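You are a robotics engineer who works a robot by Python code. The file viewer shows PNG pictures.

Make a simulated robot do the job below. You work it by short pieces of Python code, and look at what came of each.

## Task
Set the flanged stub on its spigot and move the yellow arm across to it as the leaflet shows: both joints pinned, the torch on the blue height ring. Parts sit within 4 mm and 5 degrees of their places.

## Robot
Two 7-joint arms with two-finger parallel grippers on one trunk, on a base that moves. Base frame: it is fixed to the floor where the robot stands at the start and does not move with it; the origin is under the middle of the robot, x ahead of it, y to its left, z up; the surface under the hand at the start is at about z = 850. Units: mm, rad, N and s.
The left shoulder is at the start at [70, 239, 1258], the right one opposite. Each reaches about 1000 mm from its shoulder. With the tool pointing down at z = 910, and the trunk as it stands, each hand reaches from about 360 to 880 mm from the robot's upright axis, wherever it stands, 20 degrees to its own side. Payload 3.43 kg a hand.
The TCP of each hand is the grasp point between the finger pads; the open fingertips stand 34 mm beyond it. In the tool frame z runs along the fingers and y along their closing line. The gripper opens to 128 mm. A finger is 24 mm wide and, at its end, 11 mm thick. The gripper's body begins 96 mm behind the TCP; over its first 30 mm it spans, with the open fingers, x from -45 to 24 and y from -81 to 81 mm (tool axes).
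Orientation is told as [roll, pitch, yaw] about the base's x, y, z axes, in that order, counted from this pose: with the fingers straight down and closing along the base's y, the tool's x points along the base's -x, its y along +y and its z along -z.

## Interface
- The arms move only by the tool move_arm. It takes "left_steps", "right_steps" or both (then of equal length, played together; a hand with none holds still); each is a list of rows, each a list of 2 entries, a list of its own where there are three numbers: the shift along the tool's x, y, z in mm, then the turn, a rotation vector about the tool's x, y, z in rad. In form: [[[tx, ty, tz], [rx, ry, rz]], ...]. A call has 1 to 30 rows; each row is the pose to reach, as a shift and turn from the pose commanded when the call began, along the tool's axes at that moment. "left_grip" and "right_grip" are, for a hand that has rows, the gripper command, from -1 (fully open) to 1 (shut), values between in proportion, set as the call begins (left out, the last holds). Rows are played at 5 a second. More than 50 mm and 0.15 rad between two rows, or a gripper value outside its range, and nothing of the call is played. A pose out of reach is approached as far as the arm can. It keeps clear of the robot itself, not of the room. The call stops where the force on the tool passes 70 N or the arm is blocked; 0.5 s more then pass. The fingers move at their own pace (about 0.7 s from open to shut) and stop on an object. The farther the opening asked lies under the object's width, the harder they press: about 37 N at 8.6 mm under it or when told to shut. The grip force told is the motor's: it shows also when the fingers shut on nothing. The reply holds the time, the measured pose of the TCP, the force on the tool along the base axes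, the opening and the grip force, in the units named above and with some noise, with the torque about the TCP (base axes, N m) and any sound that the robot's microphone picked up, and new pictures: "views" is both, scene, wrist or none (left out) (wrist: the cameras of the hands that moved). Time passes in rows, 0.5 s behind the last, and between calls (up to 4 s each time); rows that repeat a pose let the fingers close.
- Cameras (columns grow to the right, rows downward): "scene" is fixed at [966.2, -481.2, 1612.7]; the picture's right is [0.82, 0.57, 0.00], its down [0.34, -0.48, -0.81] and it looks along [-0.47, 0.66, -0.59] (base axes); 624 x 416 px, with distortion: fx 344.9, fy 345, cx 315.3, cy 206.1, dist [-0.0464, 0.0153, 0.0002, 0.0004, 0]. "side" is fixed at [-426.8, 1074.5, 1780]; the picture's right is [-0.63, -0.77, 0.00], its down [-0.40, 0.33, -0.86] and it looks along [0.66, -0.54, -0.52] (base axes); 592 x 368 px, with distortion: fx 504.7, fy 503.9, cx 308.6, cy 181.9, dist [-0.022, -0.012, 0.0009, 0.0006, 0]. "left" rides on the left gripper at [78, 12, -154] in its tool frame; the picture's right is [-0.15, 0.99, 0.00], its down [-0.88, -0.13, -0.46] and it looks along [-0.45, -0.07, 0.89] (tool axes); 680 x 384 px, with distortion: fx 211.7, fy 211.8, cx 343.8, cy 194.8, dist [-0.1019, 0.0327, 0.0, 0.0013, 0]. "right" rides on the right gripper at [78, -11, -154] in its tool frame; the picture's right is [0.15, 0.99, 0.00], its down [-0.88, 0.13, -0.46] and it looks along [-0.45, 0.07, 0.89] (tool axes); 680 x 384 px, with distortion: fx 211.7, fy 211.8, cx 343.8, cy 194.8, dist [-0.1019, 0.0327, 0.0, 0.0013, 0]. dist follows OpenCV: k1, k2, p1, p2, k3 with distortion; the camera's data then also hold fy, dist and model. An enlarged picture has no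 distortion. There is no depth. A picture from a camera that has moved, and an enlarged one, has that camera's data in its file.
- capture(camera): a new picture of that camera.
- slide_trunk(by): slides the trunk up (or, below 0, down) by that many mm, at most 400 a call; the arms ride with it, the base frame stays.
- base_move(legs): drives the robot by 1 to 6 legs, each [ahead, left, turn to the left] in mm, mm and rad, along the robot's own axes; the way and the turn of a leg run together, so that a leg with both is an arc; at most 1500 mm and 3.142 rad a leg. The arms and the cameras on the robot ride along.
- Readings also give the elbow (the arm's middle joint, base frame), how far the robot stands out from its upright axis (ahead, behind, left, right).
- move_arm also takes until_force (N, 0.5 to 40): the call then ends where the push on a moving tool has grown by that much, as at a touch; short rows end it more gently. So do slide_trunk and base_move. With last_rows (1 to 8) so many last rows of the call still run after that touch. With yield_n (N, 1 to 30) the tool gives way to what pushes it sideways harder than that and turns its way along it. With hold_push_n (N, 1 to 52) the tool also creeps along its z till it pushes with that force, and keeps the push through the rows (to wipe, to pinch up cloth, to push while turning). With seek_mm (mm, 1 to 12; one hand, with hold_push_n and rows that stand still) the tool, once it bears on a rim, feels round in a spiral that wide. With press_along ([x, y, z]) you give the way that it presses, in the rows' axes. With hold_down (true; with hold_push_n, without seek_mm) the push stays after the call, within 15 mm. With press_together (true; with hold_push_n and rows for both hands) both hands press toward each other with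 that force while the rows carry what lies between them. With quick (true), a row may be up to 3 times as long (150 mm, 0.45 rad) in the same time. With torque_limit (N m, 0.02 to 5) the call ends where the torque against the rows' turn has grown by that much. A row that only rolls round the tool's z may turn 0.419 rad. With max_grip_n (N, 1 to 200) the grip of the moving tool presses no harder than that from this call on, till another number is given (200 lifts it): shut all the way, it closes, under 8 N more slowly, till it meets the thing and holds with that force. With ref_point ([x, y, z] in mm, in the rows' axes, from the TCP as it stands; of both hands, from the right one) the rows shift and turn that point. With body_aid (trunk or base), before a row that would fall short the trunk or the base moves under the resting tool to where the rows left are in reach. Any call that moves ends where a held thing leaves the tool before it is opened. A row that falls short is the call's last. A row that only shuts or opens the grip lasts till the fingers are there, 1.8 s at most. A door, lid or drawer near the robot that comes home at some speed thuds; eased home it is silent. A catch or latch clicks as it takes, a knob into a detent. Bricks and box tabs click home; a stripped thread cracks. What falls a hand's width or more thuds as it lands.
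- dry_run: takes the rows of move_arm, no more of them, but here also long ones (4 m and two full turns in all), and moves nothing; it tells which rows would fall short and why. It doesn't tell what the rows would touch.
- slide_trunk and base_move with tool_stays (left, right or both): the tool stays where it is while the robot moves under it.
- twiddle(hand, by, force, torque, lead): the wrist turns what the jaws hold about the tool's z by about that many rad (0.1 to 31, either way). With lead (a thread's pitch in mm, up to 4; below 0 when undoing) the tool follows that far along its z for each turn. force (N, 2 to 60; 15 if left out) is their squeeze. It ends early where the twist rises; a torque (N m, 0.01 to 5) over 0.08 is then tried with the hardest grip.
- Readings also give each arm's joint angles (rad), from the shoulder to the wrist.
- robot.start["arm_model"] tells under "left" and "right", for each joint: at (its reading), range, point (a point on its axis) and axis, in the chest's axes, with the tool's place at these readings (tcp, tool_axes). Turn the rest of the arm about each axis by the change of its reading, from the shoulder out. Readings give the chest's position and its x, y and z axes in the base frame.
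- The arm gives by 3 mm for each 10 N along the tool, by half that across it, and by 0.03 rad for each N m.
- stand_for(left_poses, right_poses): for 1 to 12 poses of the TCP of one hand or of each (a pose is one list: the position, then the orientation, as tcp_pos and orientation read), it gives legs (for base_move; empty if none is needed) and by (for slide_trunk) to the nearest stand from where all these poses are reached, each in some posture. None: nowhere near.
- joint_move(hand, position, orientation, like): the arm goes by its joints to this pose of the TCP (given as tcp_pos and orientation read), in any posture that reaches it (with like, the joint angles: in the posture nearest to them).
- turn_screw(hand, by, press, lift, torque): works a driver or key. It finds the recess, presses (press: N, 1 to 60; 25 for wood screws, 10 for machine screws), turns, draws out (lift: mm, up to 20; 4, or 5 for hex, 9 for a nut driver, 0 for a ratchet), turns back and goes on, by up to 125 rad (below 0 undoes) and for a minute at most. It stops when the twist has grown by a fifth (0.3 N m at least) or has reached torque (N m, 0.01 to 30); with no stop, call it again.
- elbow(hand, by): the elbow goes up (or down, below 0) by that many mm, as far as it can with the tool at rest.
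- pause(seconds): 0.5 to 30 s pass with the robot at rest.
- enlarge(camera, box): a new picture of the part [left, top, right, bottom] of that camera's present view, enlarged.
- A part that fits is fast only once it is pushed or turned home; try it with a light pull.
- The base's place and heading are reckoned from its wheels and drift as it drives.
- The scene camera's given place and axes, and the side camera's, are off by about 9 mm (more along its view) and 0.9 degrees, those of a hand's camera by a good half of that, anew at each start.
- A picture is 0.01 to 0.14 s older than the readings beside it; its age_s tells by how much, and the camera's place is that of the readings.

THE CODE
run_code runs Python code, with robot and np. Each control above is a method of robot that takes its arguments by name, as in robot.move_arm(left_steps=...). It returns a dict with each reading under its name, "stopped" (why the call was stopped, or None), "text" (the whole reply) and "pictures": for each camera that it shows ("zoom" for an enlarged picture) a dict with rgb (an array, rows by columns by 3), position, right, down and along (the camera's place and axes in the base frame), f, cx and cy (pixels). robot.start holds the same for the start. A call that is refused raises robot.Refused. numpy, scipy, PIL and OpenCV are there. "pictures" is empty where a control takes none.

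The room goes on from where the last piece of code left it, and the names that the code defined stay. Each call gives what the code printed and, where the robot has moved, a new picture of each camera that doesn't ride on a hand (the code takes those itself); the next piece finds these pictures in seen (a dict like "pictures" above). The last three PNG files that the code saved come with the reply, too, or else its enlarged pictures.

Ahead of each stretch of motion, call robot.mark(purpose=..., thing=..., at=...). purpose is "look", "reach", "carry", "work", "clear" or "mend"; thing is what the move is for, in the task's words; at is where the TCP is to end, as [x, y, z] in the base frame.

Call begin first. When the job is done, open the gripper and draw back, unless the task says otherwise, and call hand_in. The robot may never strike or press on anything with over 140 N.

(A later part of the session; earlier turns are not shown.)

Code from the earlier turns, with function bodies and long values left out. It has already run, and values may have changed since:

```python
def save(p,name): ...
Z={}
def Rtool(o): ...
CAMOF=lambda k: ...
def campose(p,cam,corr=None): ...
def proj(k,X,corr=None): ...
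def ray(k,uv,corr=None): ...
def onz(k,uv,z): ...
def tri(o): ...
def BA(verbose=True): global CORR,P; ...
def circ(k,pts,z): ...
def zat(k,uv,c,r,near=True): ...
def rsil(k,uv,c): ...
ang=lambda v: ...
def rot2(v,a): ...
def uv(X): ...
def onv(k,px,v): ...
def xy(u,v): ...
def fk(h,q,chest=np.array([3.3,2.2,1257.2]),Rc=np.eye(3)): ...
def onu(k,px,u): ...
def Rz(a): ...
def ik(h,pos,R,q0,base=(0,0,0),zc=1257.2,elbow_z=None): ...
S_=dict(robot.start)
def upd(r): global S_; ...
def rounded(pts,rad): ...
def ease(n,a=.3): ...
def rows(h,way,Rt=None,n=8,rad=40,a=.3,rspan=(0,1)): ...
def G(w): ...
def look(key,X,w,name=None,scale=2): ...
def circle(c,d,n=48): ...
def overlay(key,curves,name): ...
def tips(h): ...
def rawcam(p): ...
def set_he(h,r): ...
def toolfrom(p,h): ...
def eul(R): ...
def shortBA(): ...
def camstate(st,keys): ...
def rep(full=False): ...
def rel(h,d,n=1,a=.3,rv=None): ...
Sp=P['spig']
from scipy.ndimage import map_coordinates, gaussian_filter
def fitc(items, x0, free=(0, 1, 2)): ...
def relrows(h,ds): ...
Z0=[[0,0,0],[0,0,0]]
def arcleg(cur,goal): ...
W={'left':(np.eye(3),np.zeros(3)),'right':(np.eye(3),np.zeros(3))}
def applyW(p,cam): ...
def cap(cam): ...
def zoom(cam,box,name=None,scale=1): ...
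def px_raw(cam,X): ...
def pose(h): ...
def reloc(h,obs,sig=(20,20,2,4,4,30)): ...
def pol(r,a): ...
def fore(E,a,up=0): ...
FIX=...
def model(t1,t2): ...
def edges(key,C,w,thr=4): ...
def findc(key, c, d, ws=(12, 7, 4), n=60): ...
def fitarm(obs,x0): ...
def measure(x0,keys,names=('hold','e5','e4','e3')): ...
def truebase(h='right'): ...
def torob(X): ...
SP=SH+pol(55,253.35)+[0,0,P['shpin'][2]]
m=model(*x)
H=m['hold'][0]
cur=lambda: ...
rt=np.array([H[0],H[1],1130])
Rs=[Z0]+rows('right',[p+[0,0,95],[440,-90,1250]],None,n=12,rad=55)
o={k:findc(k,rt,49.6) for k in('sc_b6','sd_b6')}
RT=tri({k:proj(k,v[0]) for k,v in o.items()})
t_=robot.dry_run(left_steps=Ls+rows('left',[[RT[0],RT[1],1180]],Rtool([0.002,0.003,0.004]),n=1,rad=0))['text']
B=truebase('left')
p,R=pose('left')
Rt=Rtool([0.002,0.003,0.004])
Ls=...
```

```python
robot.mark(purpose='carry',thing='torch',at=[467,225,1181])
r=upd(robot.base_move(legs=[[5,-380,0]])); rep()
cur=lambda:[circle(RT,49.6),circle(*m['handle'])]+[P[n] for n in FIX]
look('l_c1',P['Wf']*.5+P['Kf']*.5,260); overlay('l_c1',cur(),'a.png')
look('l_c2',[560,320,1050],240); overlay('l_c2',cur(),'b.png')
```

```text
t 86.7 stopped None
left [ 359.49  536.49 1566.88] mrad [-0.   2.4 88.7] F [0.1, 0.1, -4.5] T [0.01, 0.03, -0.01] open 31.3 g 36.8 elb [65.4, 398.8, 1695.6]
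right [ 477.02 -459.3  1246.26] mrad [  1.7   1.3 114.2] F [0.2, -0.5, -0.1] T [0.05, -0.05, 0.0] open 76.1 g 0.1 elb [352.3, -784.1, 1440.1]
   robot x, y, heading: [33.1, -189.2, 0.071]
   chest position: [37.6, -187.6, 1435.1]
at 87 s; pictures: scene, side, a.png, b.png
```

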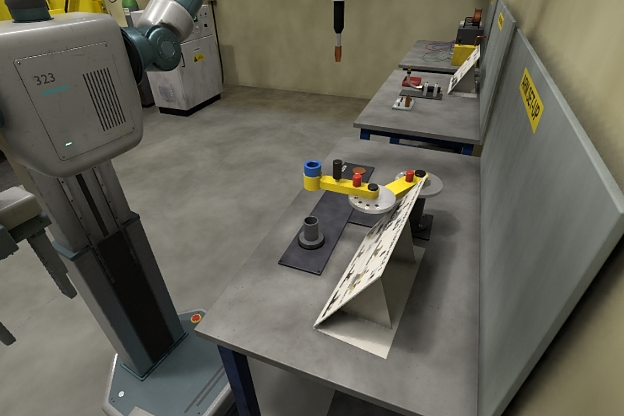

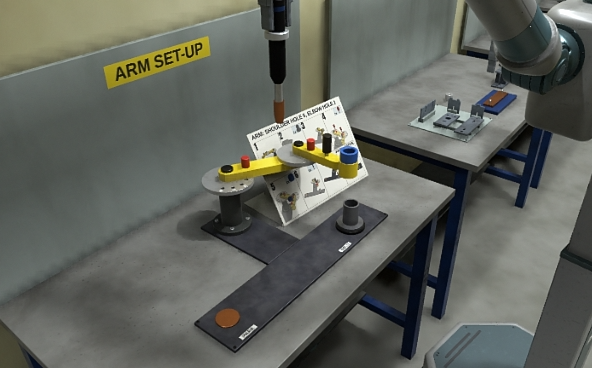

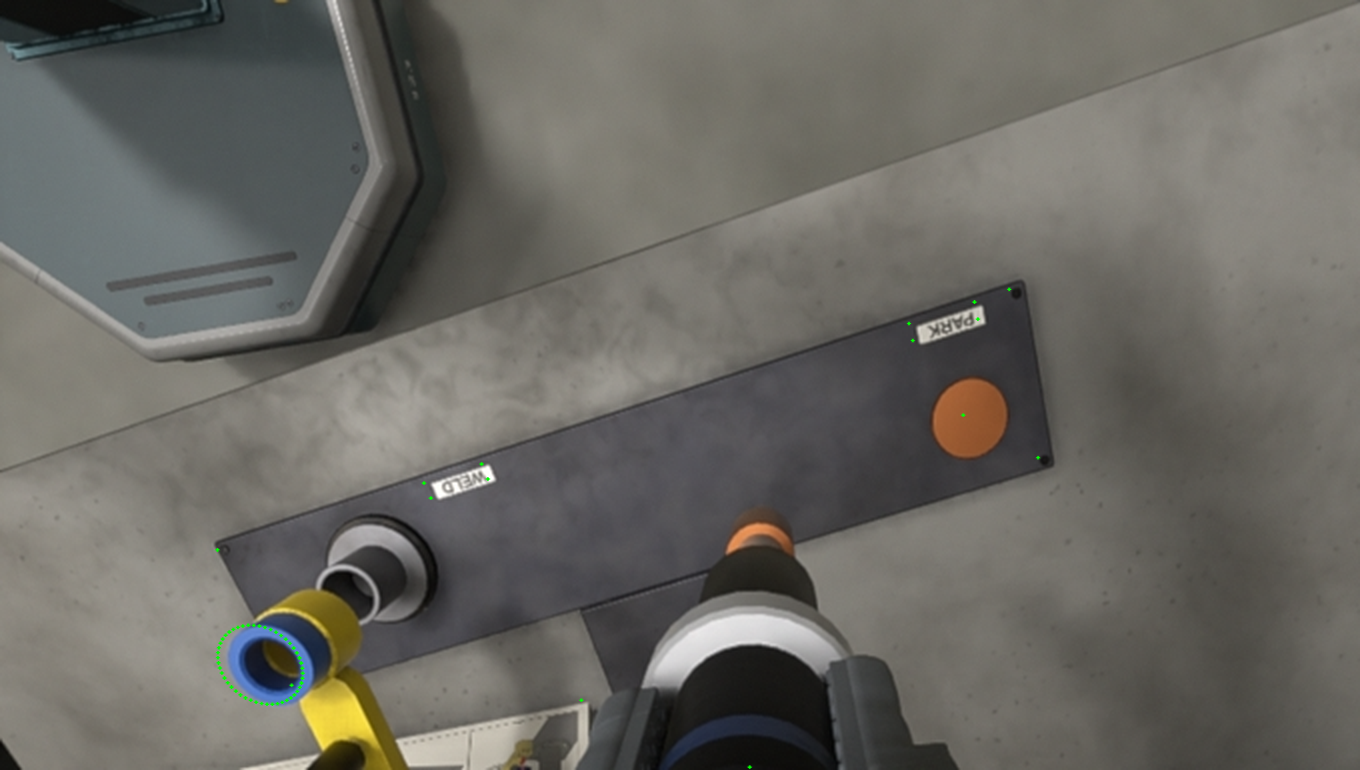

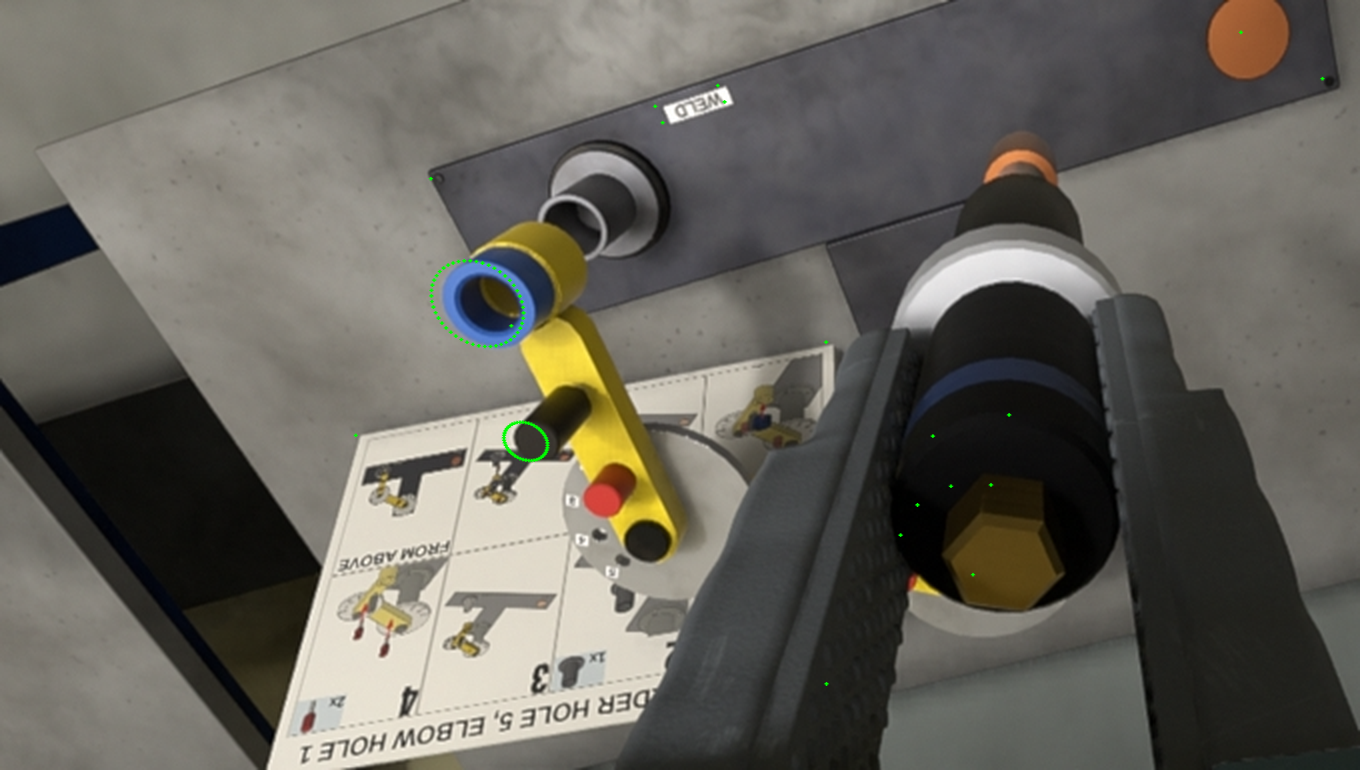

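```python
reloc('left',[('l_c1',n,px) for n,px in dict(s_pn=(1016,293),s_pf=(1045,460),s_wn=(224,550),pad=(970,418),Wf=(495,480),Dn=(431,484)).items()]+[('l_c1',RT,(271,664)),('l_c2',RT,(489,304)),('l_c2',m['cap'][0],(646,541)),('l_c2','lfBR',(361,435))],sig=(10,10,2,3,3,12))
Ls=rows('left',[[RT[0]+.8,RT[1],1450],[RT[0]+.8,RT[1],1376]],Rt,n=14,rad=65,a=.3,rspan=(0,.8))
print(max(np.linalg.norm(np.diff([x_[0] for x_ in Ls],axis=0),axis=1)))
t_=robot.dry_run(left_steps=Ls+rows('left',[[RT[0],RT[1],1175]],Rt,n=1,rad=0))['text']; assert 'every row' in t_,t_
r=upd(robot.move_arm(left_steps=Ls)); rep(); print(r['left_joint angles'])
def torchc(c,ztip): return [circle([c[0],c[1],ztip+dz],d,n) for dz,d,n in((0,16,16),(48,22,20),(101,31.8,30),(176,46,40))]
zt=pose('left')[0][2]-227
cur=lambda:[circle(RT,49.6)]+torchc(RT,zt)+[tips('left')]
look('sc_t7',RT+[0,0,100],190); overlay('sc_t7',cur(),'a.png')
look('sd_t7',RT+[0,0,100],190); overlay('sd_t7',cur(),'b.png')
look('l_t7',RT,130); overlay('l_t7',cur(),'c.png')
```

```text
corr [-0.74 -6.24  1.37  0.84  1.57  3.48] res [ 0.5 -0.4 -0.6  0.4  0.4 -0.6 -0.1 -0.3  0.2 -0.2  0.3 -0.3 -0.6  1.  -0.6 -0.1  0.6  0.7  0.2 -0.3]
left true [ 358.75  530.25 1568.25] [ 0.97  3.87 92.15]
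41.045091314309445
t 89.9 stopped None
left [ 467.01  226.2  1377.16] mrad [-1.3 -1.7  5.5] F [-0.9, 0.1, -6.3] T [-0.02, 0.01, 0.02] open 31.3 g 37.3 elb [174.4, 372.5, 1714.8]
right [ 477.77 -458.88 1245.95] mrad [ -0.4   2.4 114.9] F [-0.3, -0.8, 0.6] T [-0.01, 0.01, -0.01] open 76.1 g 0.1 elb [352.3, -784.1, 1440.1]
   left joints allow a turn about the tool's z of: [3.84, -2.618]
   robot x, y, heading: [33.1, -189.1, 0.071]
   chest position: [39.6, -185.4, 1436.4]
[-0.279, 2.32, 0.326, 2.094, 2.194, -1.201, 0.555]
at 90 s; pictures: scene, side, a.png, b.png, c.png
```

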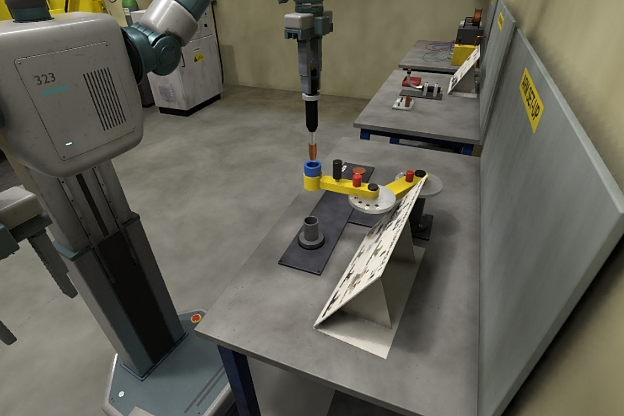

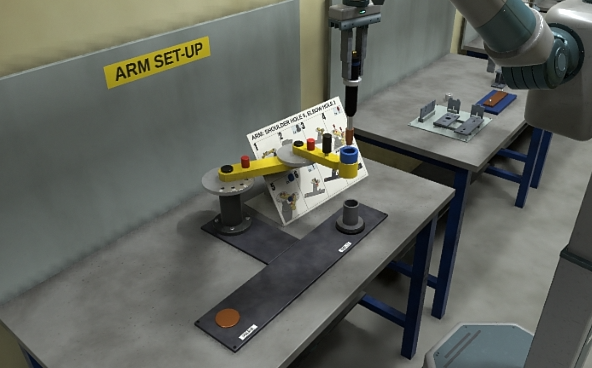

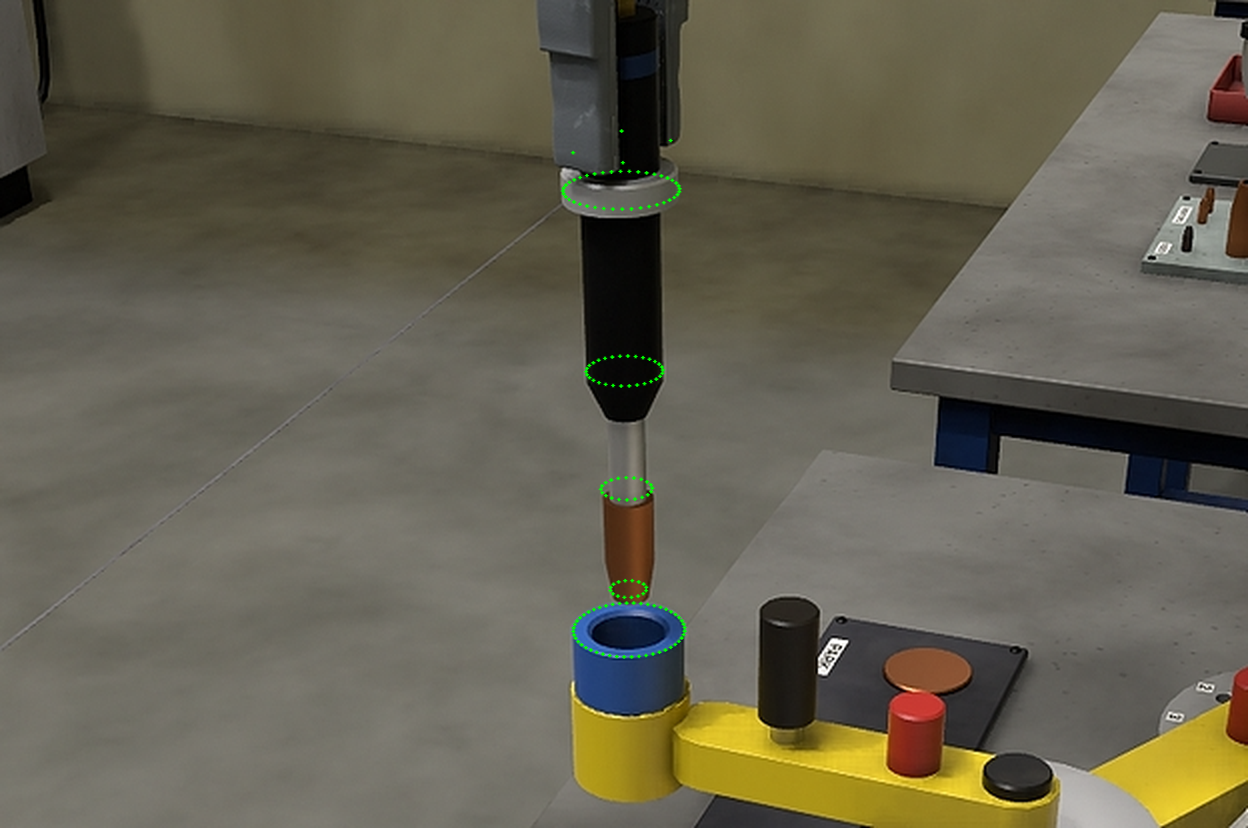

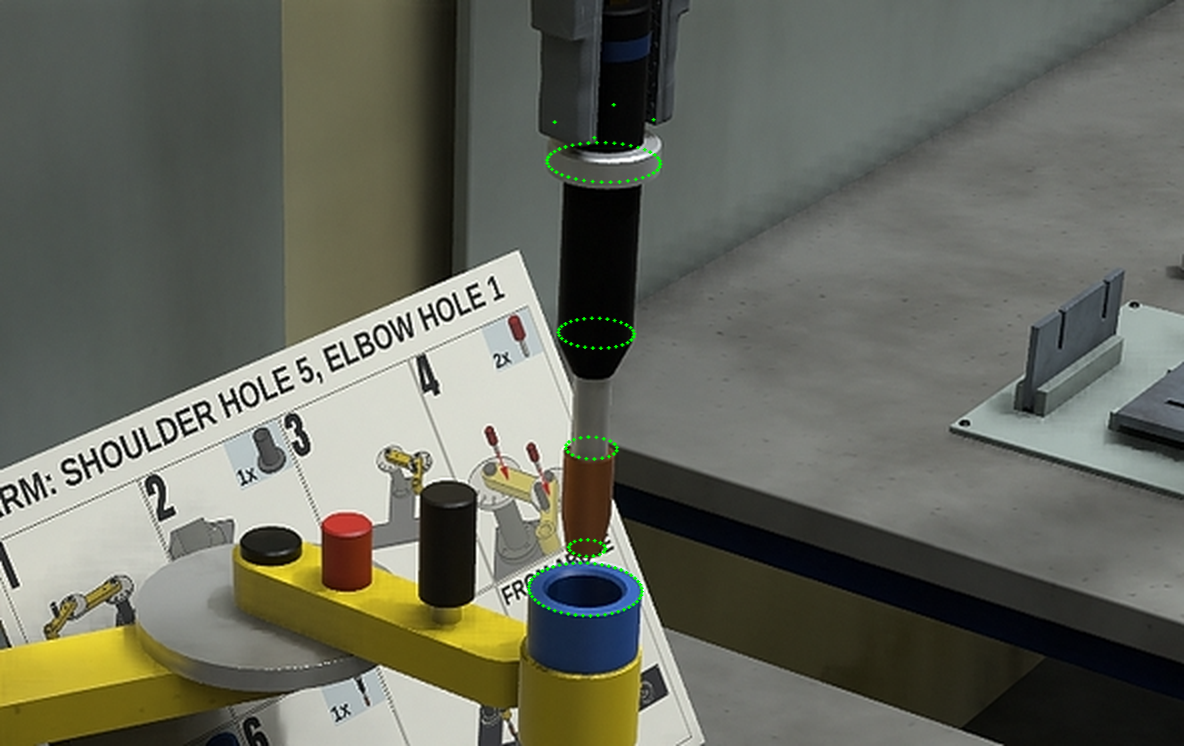

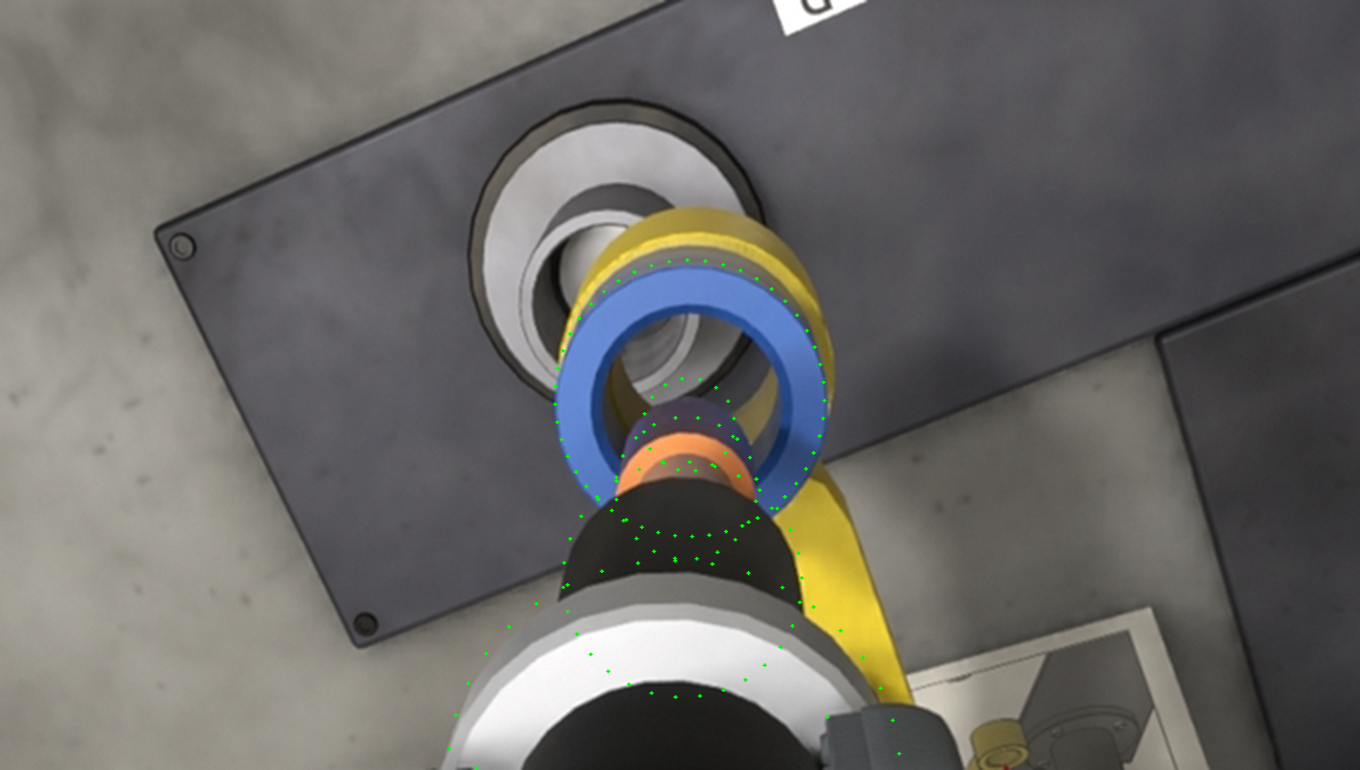

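```python
def sil(key,c,d,w=4):
    # sideways offset of an upright cylinder from c, seen in this view
    t,_=campose(Z[key],CAMOF(key)); v=np.asarray(c)[:2]-t[:2]; n=np.array([-v[1],v[0],0])/np.linalg.norm(v)
    g=[gaussian_filter(np.asarray(Z[key]['rgb'],float)[...,i],.7) for i in range(3)]; e=[]
    for sg in(-1,1):
        s=sg*d/2+np.arange(-w,w,.05); acc=0
        for dz in np.linspace(-4,4,9):
            q=proj(key,np.asarray(c)+[0,0,dz]+s[:,None]*n)/2-.5
            acc=acc+np.stack([map_coordinates(a,[q[:,1],q[:,0]],order=3,mode='nearest') for a in g],-1)
        e.append(s[np.linalg.norm(np.gradient(acc,axis=0),axis=1).argmax()])
    return n[:2],np.mean(e),e[1]-e[0]
def axis_at(keys,c,d):
    o=[sil(k,c,d) for k in keys]; return np.linalg.solve([a[0] for a in o],[a[1] for a in o]),[round(a[2],1) for a in o]
K=['sc_t7','sd_t7']
for z,d in((1080,54),(1115,50),(1180,22),(1213,16),(1262,32),(1285,32),(1305,32)): print(z,*axis_at(K,[RT[0],RT[1],z],d))
```

```text
1080 [-5.81  6.65] [np.float64(52.0), np.float64(54.6)]
1115 [-1.46  1.57] [np.float64(49.6), np.float64(49.6)]
1180 [0.49 0.6 ] [np.float64(21.7), np.float64(22.0)]
1213 [-2.76  4.52] [np.float64(16.2), np.float64(14.6)]
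1262 [-1.75  2.38] [np.float64(31.4), np.float64(31.6)]
1285 [-1.6   1.98] [np.float64(31.6), np.float64(31.8)]
1305 [-2.47  2.64] [np.float64(31.4), np.float64(31.7)]
at 90 s; pictures: none, as the robot has not moved
```

```python
r=upd(robot.move_arm(left_steps=rel('left',[0,.5,-108],n=8,rv=[0.001,.007,0]))); rep()
zt=pose('left')[0][2]-229.5
look('sc_t8',RT+[0,0,0],170); overlay('sc_t8',cur(),'a.png')
look('sd_t8',RT+[0,0,0],170); overlay('sd_t8',cur(),'b.png')
look('l_t8',RT,130); overlay('l_t8',cur(),'c.png')
for z,d in((zt+12,21),(1080,54),(1115,50),(zt+112,32),(zt+135,32),(zt+158,32)): print(round(z),[(round(o[1],2),round(o[2],1)) for o in [sil(k,[RT[0],RT[1],z],d) for k in('sc_t8','sd_t8')]])
```

```text
t 92.6 stopped None
left [ 468.4   226.22 1268.98] mrad [1.1 9.2 7.5] F [-0.7, -0.7, -5.1] T [0.0, 0.01, 0.03] open 31.3 g 36.9 elb [228.7, 379.0, 1683.8]
right [ 477.67 -459.06 1245.96] mrad [ -0.2   2.4 114.8] F [0.6, -1.0, 0.8] T [-0.03, 0.0, 0.02] open 76.1 g 0.1 elb [352.3, -784.1, 1440.1]
   left joints allow a turn about the tool's z of: [3.84, -2.443]
   robot x, y, heading: [33.1, -189.2, 0.071]
   chest position: [39.6, -185.7, 1436.4]
1051 [(np.float64(-2.15), np.float64(24.7)), (np.float64(0.55), np.float64(22.1))]
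1080 [(np.float64(0.95), np.float64(51.5)), (np.float64(0.65), np.float64(54.4))]
1115 [(np.float64(0.22), np.float64(49.8)), (np.float64(0.1), np.float64(49.8))]
1151 [(np.float64(-1.1), np.float64(31.7)), (np.float64(1.3), np.float64(31.7))]
1174 [(np.float64(-1.18), np.float64(31.6)), (np.float64(1.07), np.float64(32.0))]
1197 [(np.float64(-1.25), np.float64(31.8)), (np.float64(1.32), np.float64(31.6))]
at 93 s; pictures: scene, side, a.png, b.png, c.png
```

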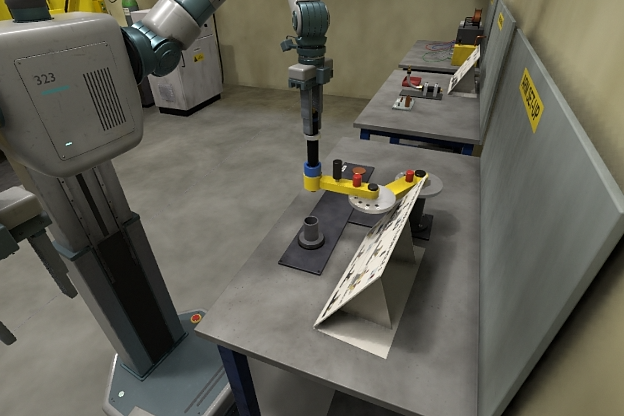

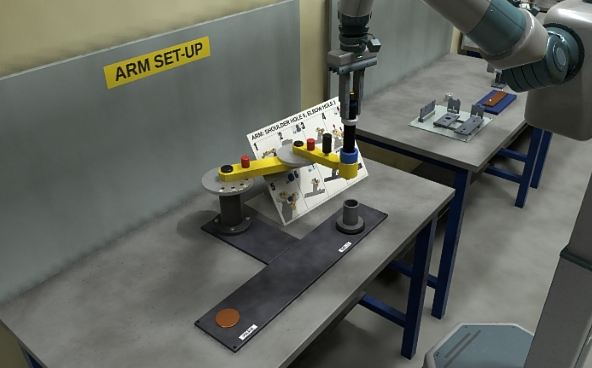

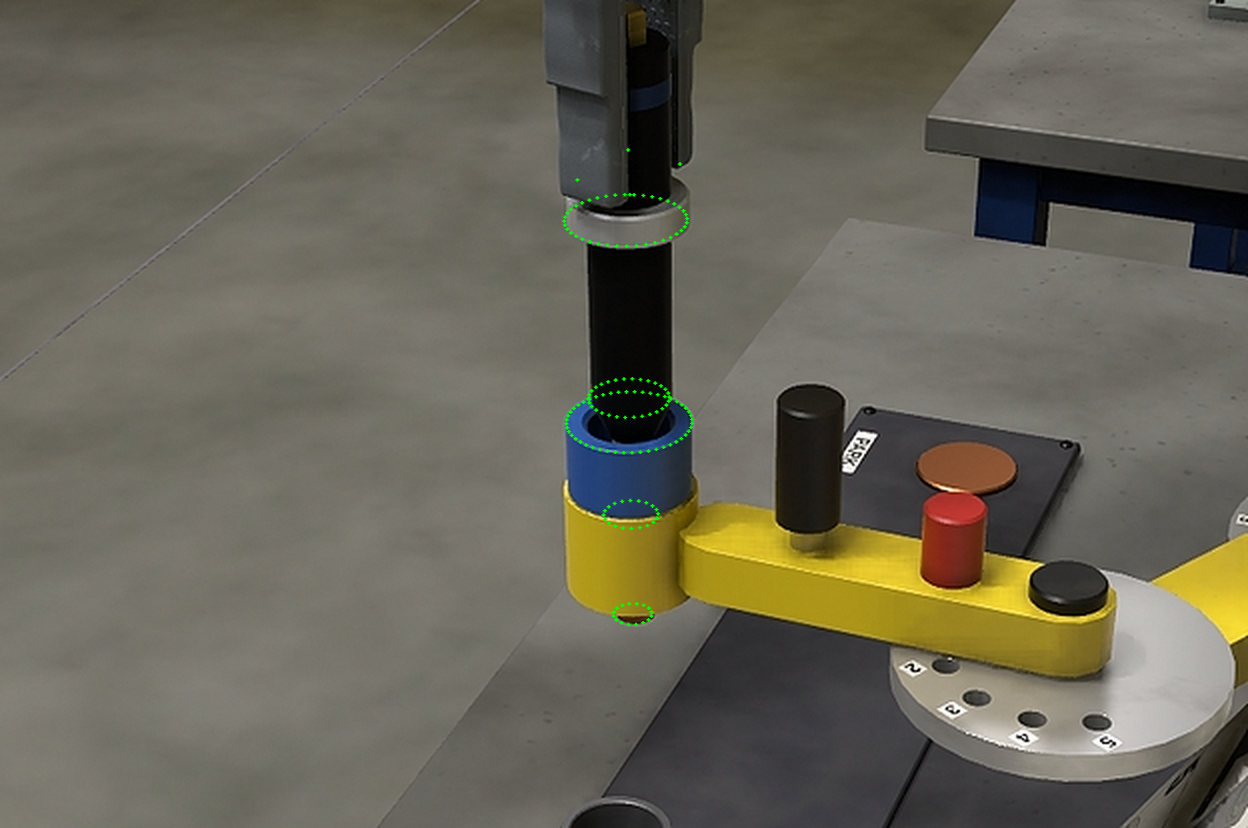

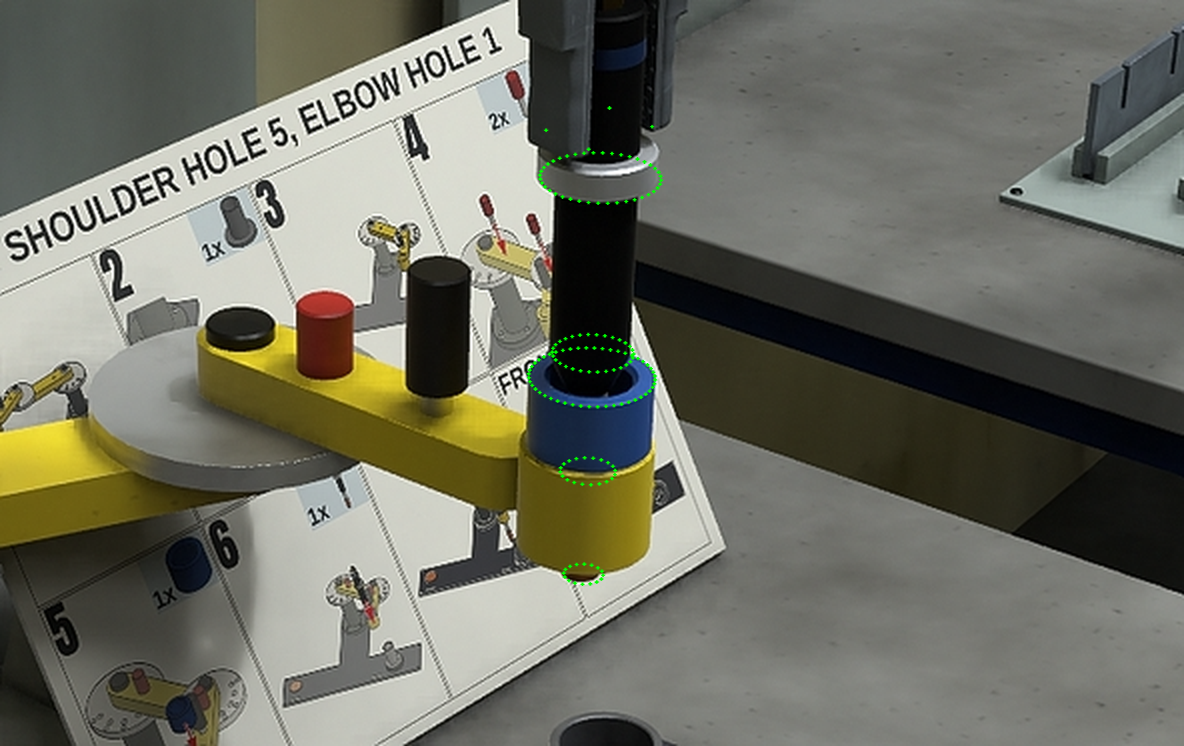

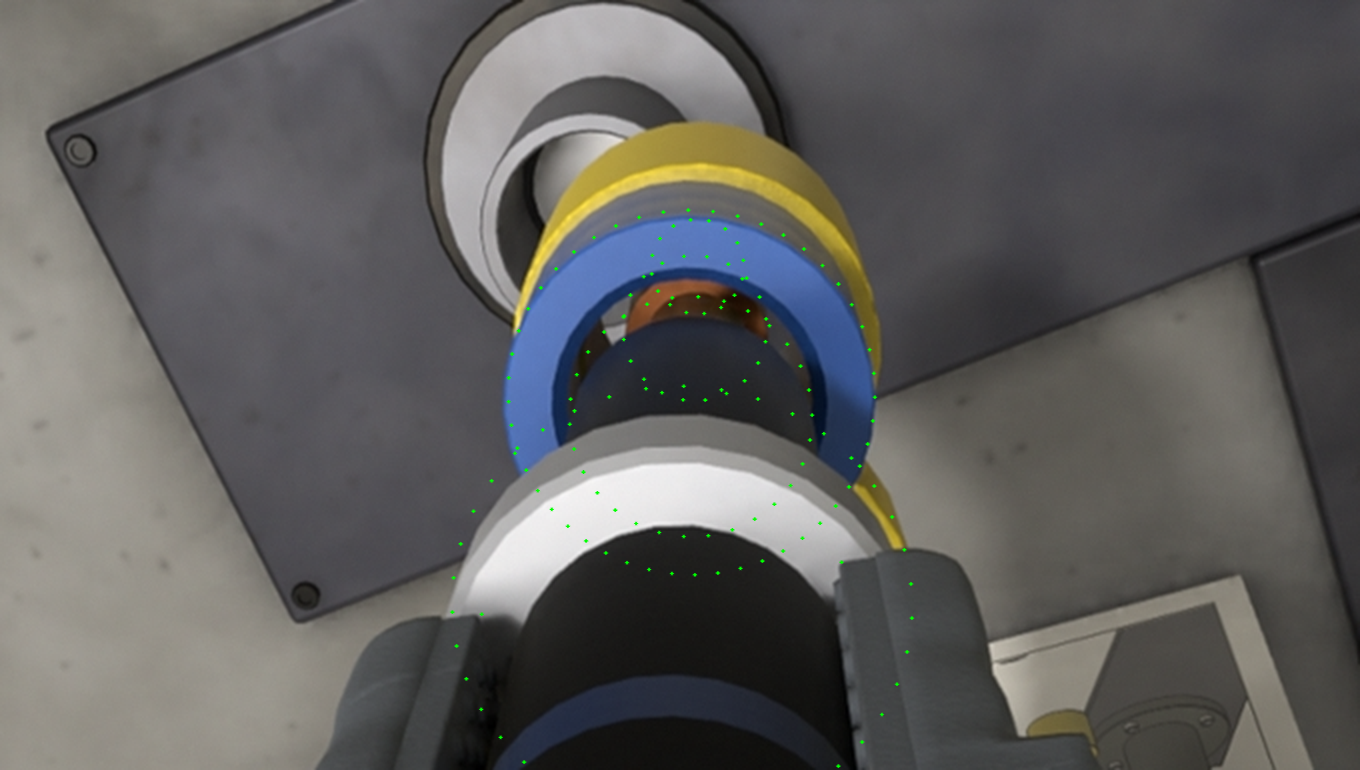

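```python
ds=[]
for z in [1.5,4,8,12.5,17,22,27,32,37,42,47,52,57,62,67,72,76,80,83,85.5,87.5,89]:
    a=min(1,z/4); b=np.clip((z-52)/24,0,1); ds.append([-1.5*a-.3*b,.2*a-3.0*b,-z])
r=upd(robot.move_arm(left_steps=relrows('left',ds),until_force=10)); rep()
zt=pose('left')[0][2]-229.5
look('sc_t9',RT+[40,0,-60],200,'a.png')
look('sd_t9',RT+[40,0,-60],200,'b.png')
look('sd_b3',[560,260,1080],150); look('sc_b3',[560,260,1080],150)
N=model(253.35,193.35)
cur=lambda:[circle(c,d,48 if d>20 else 14) for n,(c,d) in N.items() if n!='bore']+[circle([*N['hold'][0][:2],1130],49.8),circle([*N['hold'][0][:2],1055.3],54)]
overlay('sc_b3',cur(),'c.png')
for k in('sc_b3','sd_b3'):
    for n in('handle','e3','e4','e5'):
        o=findc(k,*N[n],ws=(8,5,3)); print(k,n,None if o is None else (o[0]-N[n][0],o[1:]))
```

```text
t 97.8 stopped stopped in row 22 (left hand): the force on the tool changed by as much as was asked; the commanded pose now lies on the row's line, as far along as the tool got
left [ 465.54  225.35 1184.32] mrad [0.7 8.8 5.4] F [-1.0, -0.3, -3.3] T [-0.08, -0.02, 0.01] open 31.3 g 37.3 elb [276.2, 379.1, 1651.5]
right [ 477.85 -459.24 1245.85] mrad [ -0.2   2.4 115. ] F [0.1, -0.2, 0.3] T [0.01, 0.0, 0.0] open 76.1 g 0.0 elb [352.3, -784.1, 1440.1]
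   left joints allow a turn about the tool's z of: [3.84, -2.269]
   robot x, y, heading: [33.1, -189.2, 0.071]
   chest position: [39.7, -185.9, 1436.3]
   stopped in row 22 (left hand): the force on the tool changed by as much as was asked; the commanded pose now lies on the row's line, as far along as the tool got
sc_b3 handle (array([ 0.32, -0.46,  0.  ]), (np.float64(26.0), 45))
sc_b3 e3 (array([ 0.54, -1.06,  0.  ]), (np.float64(10.6), 60))
sc_b3 e4 (array([ 0.46, -0.98,  0.  ]), (np.float64(10.5), 60))
sc_b3 e5 (array([ 0.49, -0.85,  0.  ]), (np.float64(10.6), 60))
sd_b3 handle (array([-1.24,  1.96,  0.  ]), (np.float64(26.0), 51))
sd_b3 e3 (array([8.54, 0.97, 0.  ]), (np.float64(24.1), 26))
sd_b3 e4 (array([ 0.79, -1.66,  0.  ]), (np.float64(10.6), 11))
sd_b3 e5 (array([0.63, 2.1 , 0.  ]), (np.float64(11.9), 33))
at 98 s; pictures: scene, side, a.png, b.png, c.png
```

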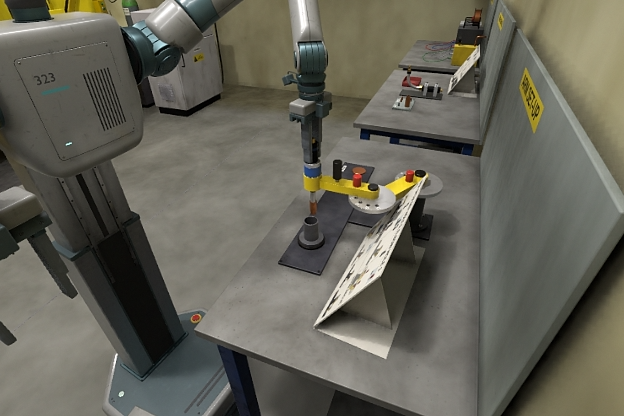

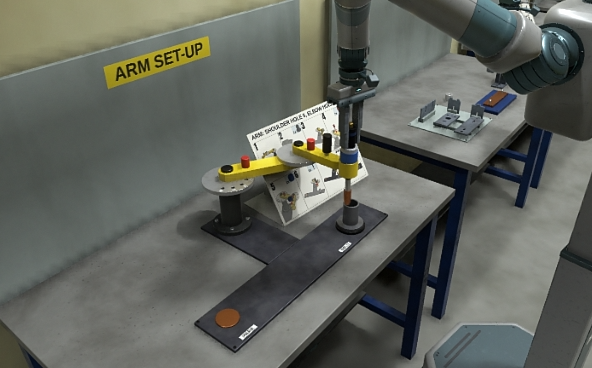

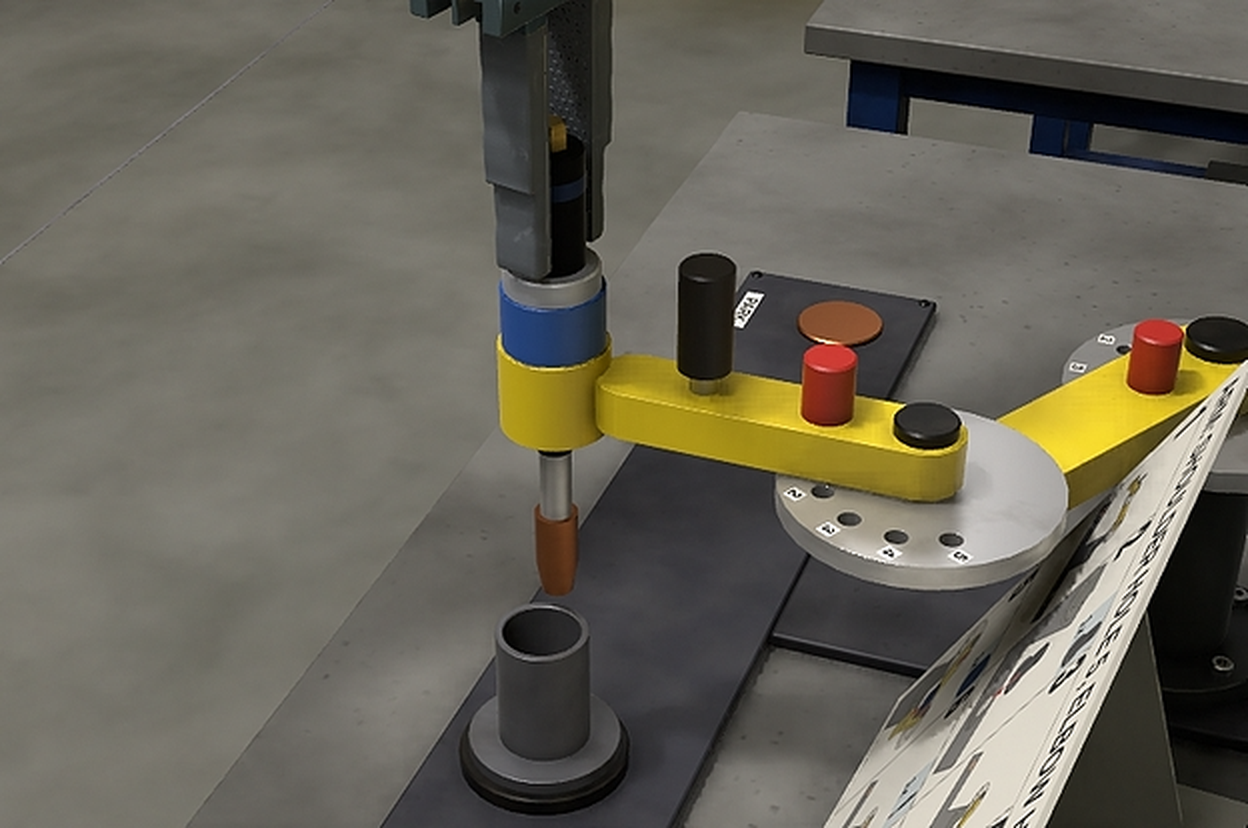

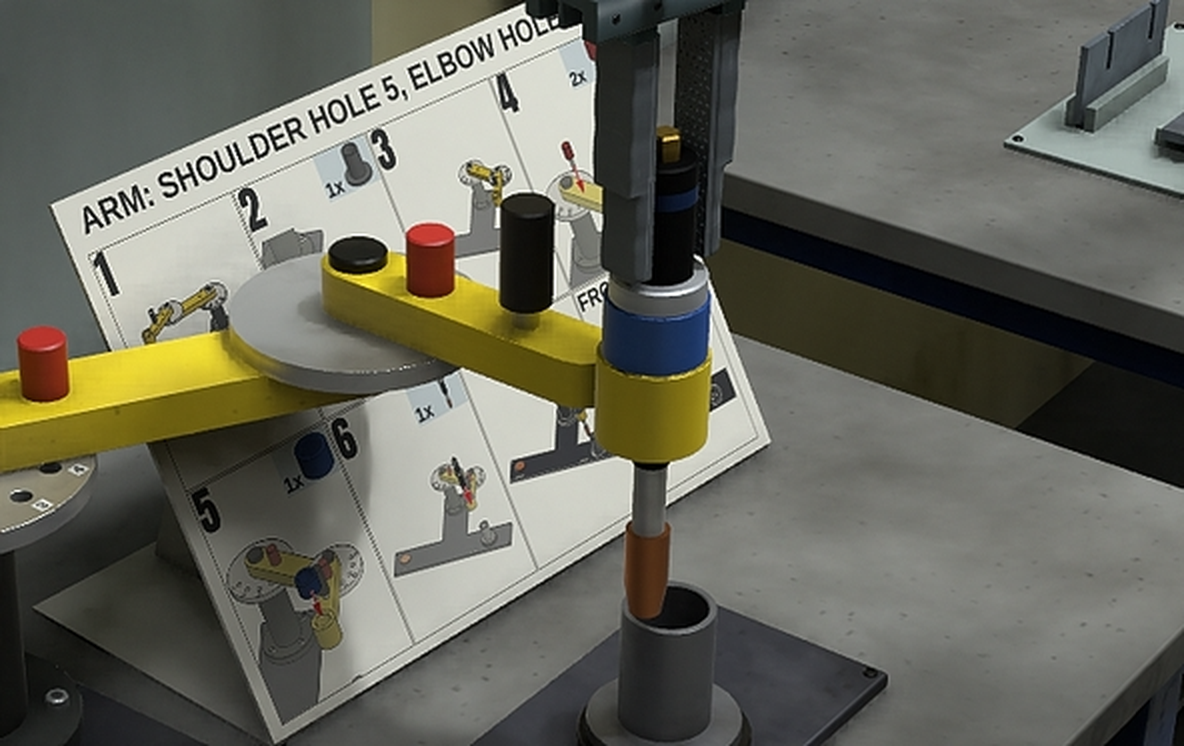

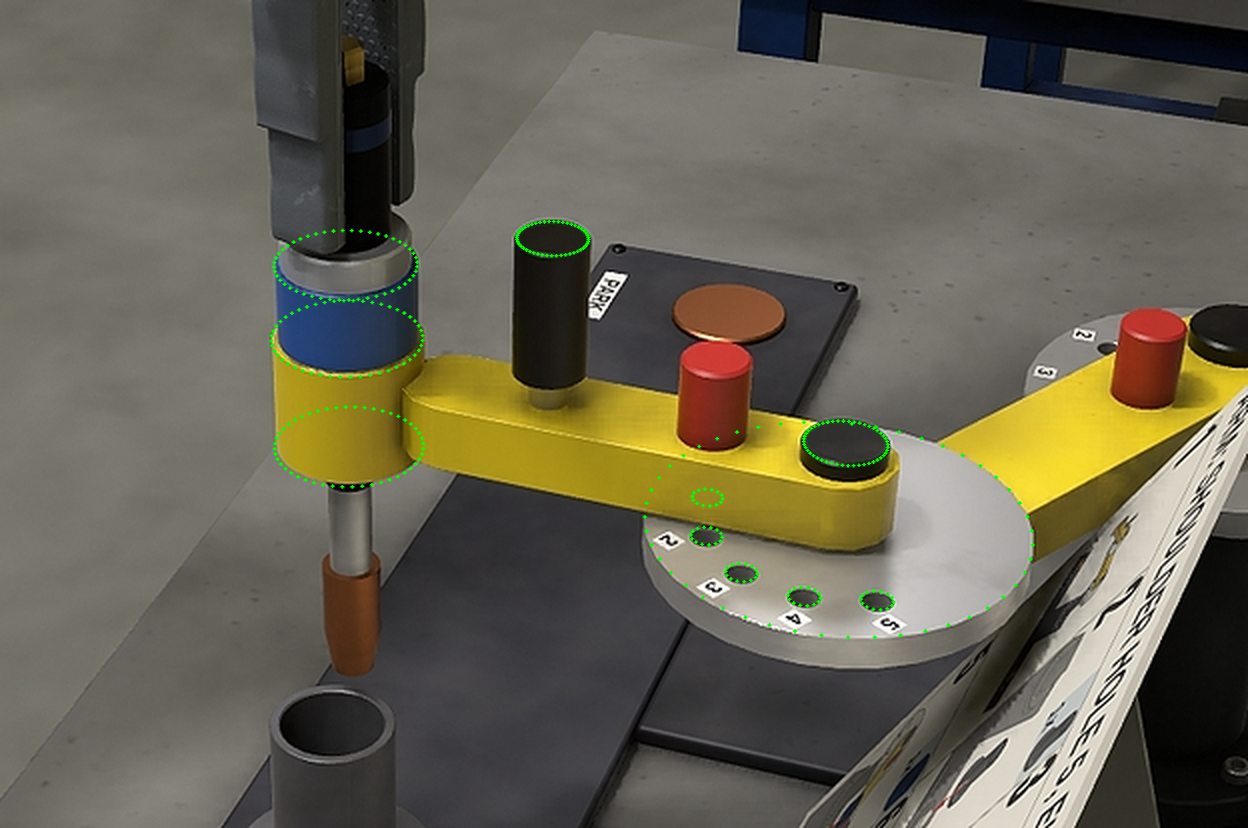

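```python
robot.mark(purpose='clear',thing='torch',at=[400,310,1370])
p,R=pose('left')
Ls=[Z0]+rows('left',[p+[0,0,135],[400,310,1370]],None,n=9,rad=45)
t_=robot.dry_run(left_steps=Ls)['text']; assert 'every row' in t_,t_
r=upd(robot.move_arm(left_steps=Ls,left_grip=G(84))); rep()
Hn=N['hold'][0]; En=N['cap'][0]
EPn=np.array([En[0],En[1],0])+pol(46,193.35)+[0,0,P['elpin'][2]]
cur=lambda:[circle(*N['handle']),circle(*N['hold']),circle([*Hn[:2],1130],49.8),np.array([*Hn[:2],P['hex'][2]+29.6]),circle(EPn,24),circle(SP,24),circle([*Sp[:2],943.7],48),circle([*Sp[:2],877.6],80)]+[P[n] for n in('lfTL','lfBL','lfBR','s_wf','s_wn')]
look('sc_z',[560,280,1050],240); overlay('sc_z',cur(),'a.png')
look('sd_z',[560,300,1050],240); overlay('sd_z',cur(),'b.png')
look('l_z',[520,250,1100],260,'c.png')
look('sc_z2',Hn+[0,0,50],104); look('sd_z2',Hn+[0,0,50],98)
for nm,c,d,ks in(('ring',np.array([*Hn[:2],1130]),49.8,('sc_z2','sd_z2')),('holder',Hn,53.6,('sc_z2','sd_z2')),('elbow pin',EPn,24,('sc_z','sd_z')),('shoulder pin',SP,24,('sc_z','sd_z')),('stub',np.array([*Sp[:2],943.7]),48,('sc_z','sd_z'))):
    o={k:findc(k,c,d,ws=(4,3)) for k in ks}; print(nm,tri({k:proj(k,v[0]) for k,v in o.items()})-c,[v[2] for v in o.values()])
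```

```text
t 100.8 stopped None
left [ 401.23  309.77 1367.95] mrad [-1.9  8.7  4.3] F [0.7, 0.1, -0.1] T [-0.04, 0.01, -0.03] open 83.9 g 0.0 elb [92.5, 424.6, 1659.8]
right [ 477.65 -459.05 1245.95] mrad [ -0.2   2.5 115. ] F [-0.3, 0.8, 0.4] T [-0.03, 0.01, 0.01] open 76.1 g 0.1 elb [352.5, -785.2, 1441.0]
   left joints allow a turn about the tool's z of: [3.491, -2.967]
   robot x, y, heading: [33.1, -189.2, 0.071]
   chest position: [39.2, -185.7, 1435.1]
ring [-0.16 -0.19  0.44] [33, 23]
holder [-0.25  0.13  0.37] [28, 21]
elbow pin [ 0.06 -0.27 -0.33] [49, 55]
shoulder pin [ 0.43 -0.5   0.32] [50, 58]
stub [-0.16 -0.18 -0.15] [40, 30]
at 101 s; pictures: scene, side, a.png, b.png, c.png
```

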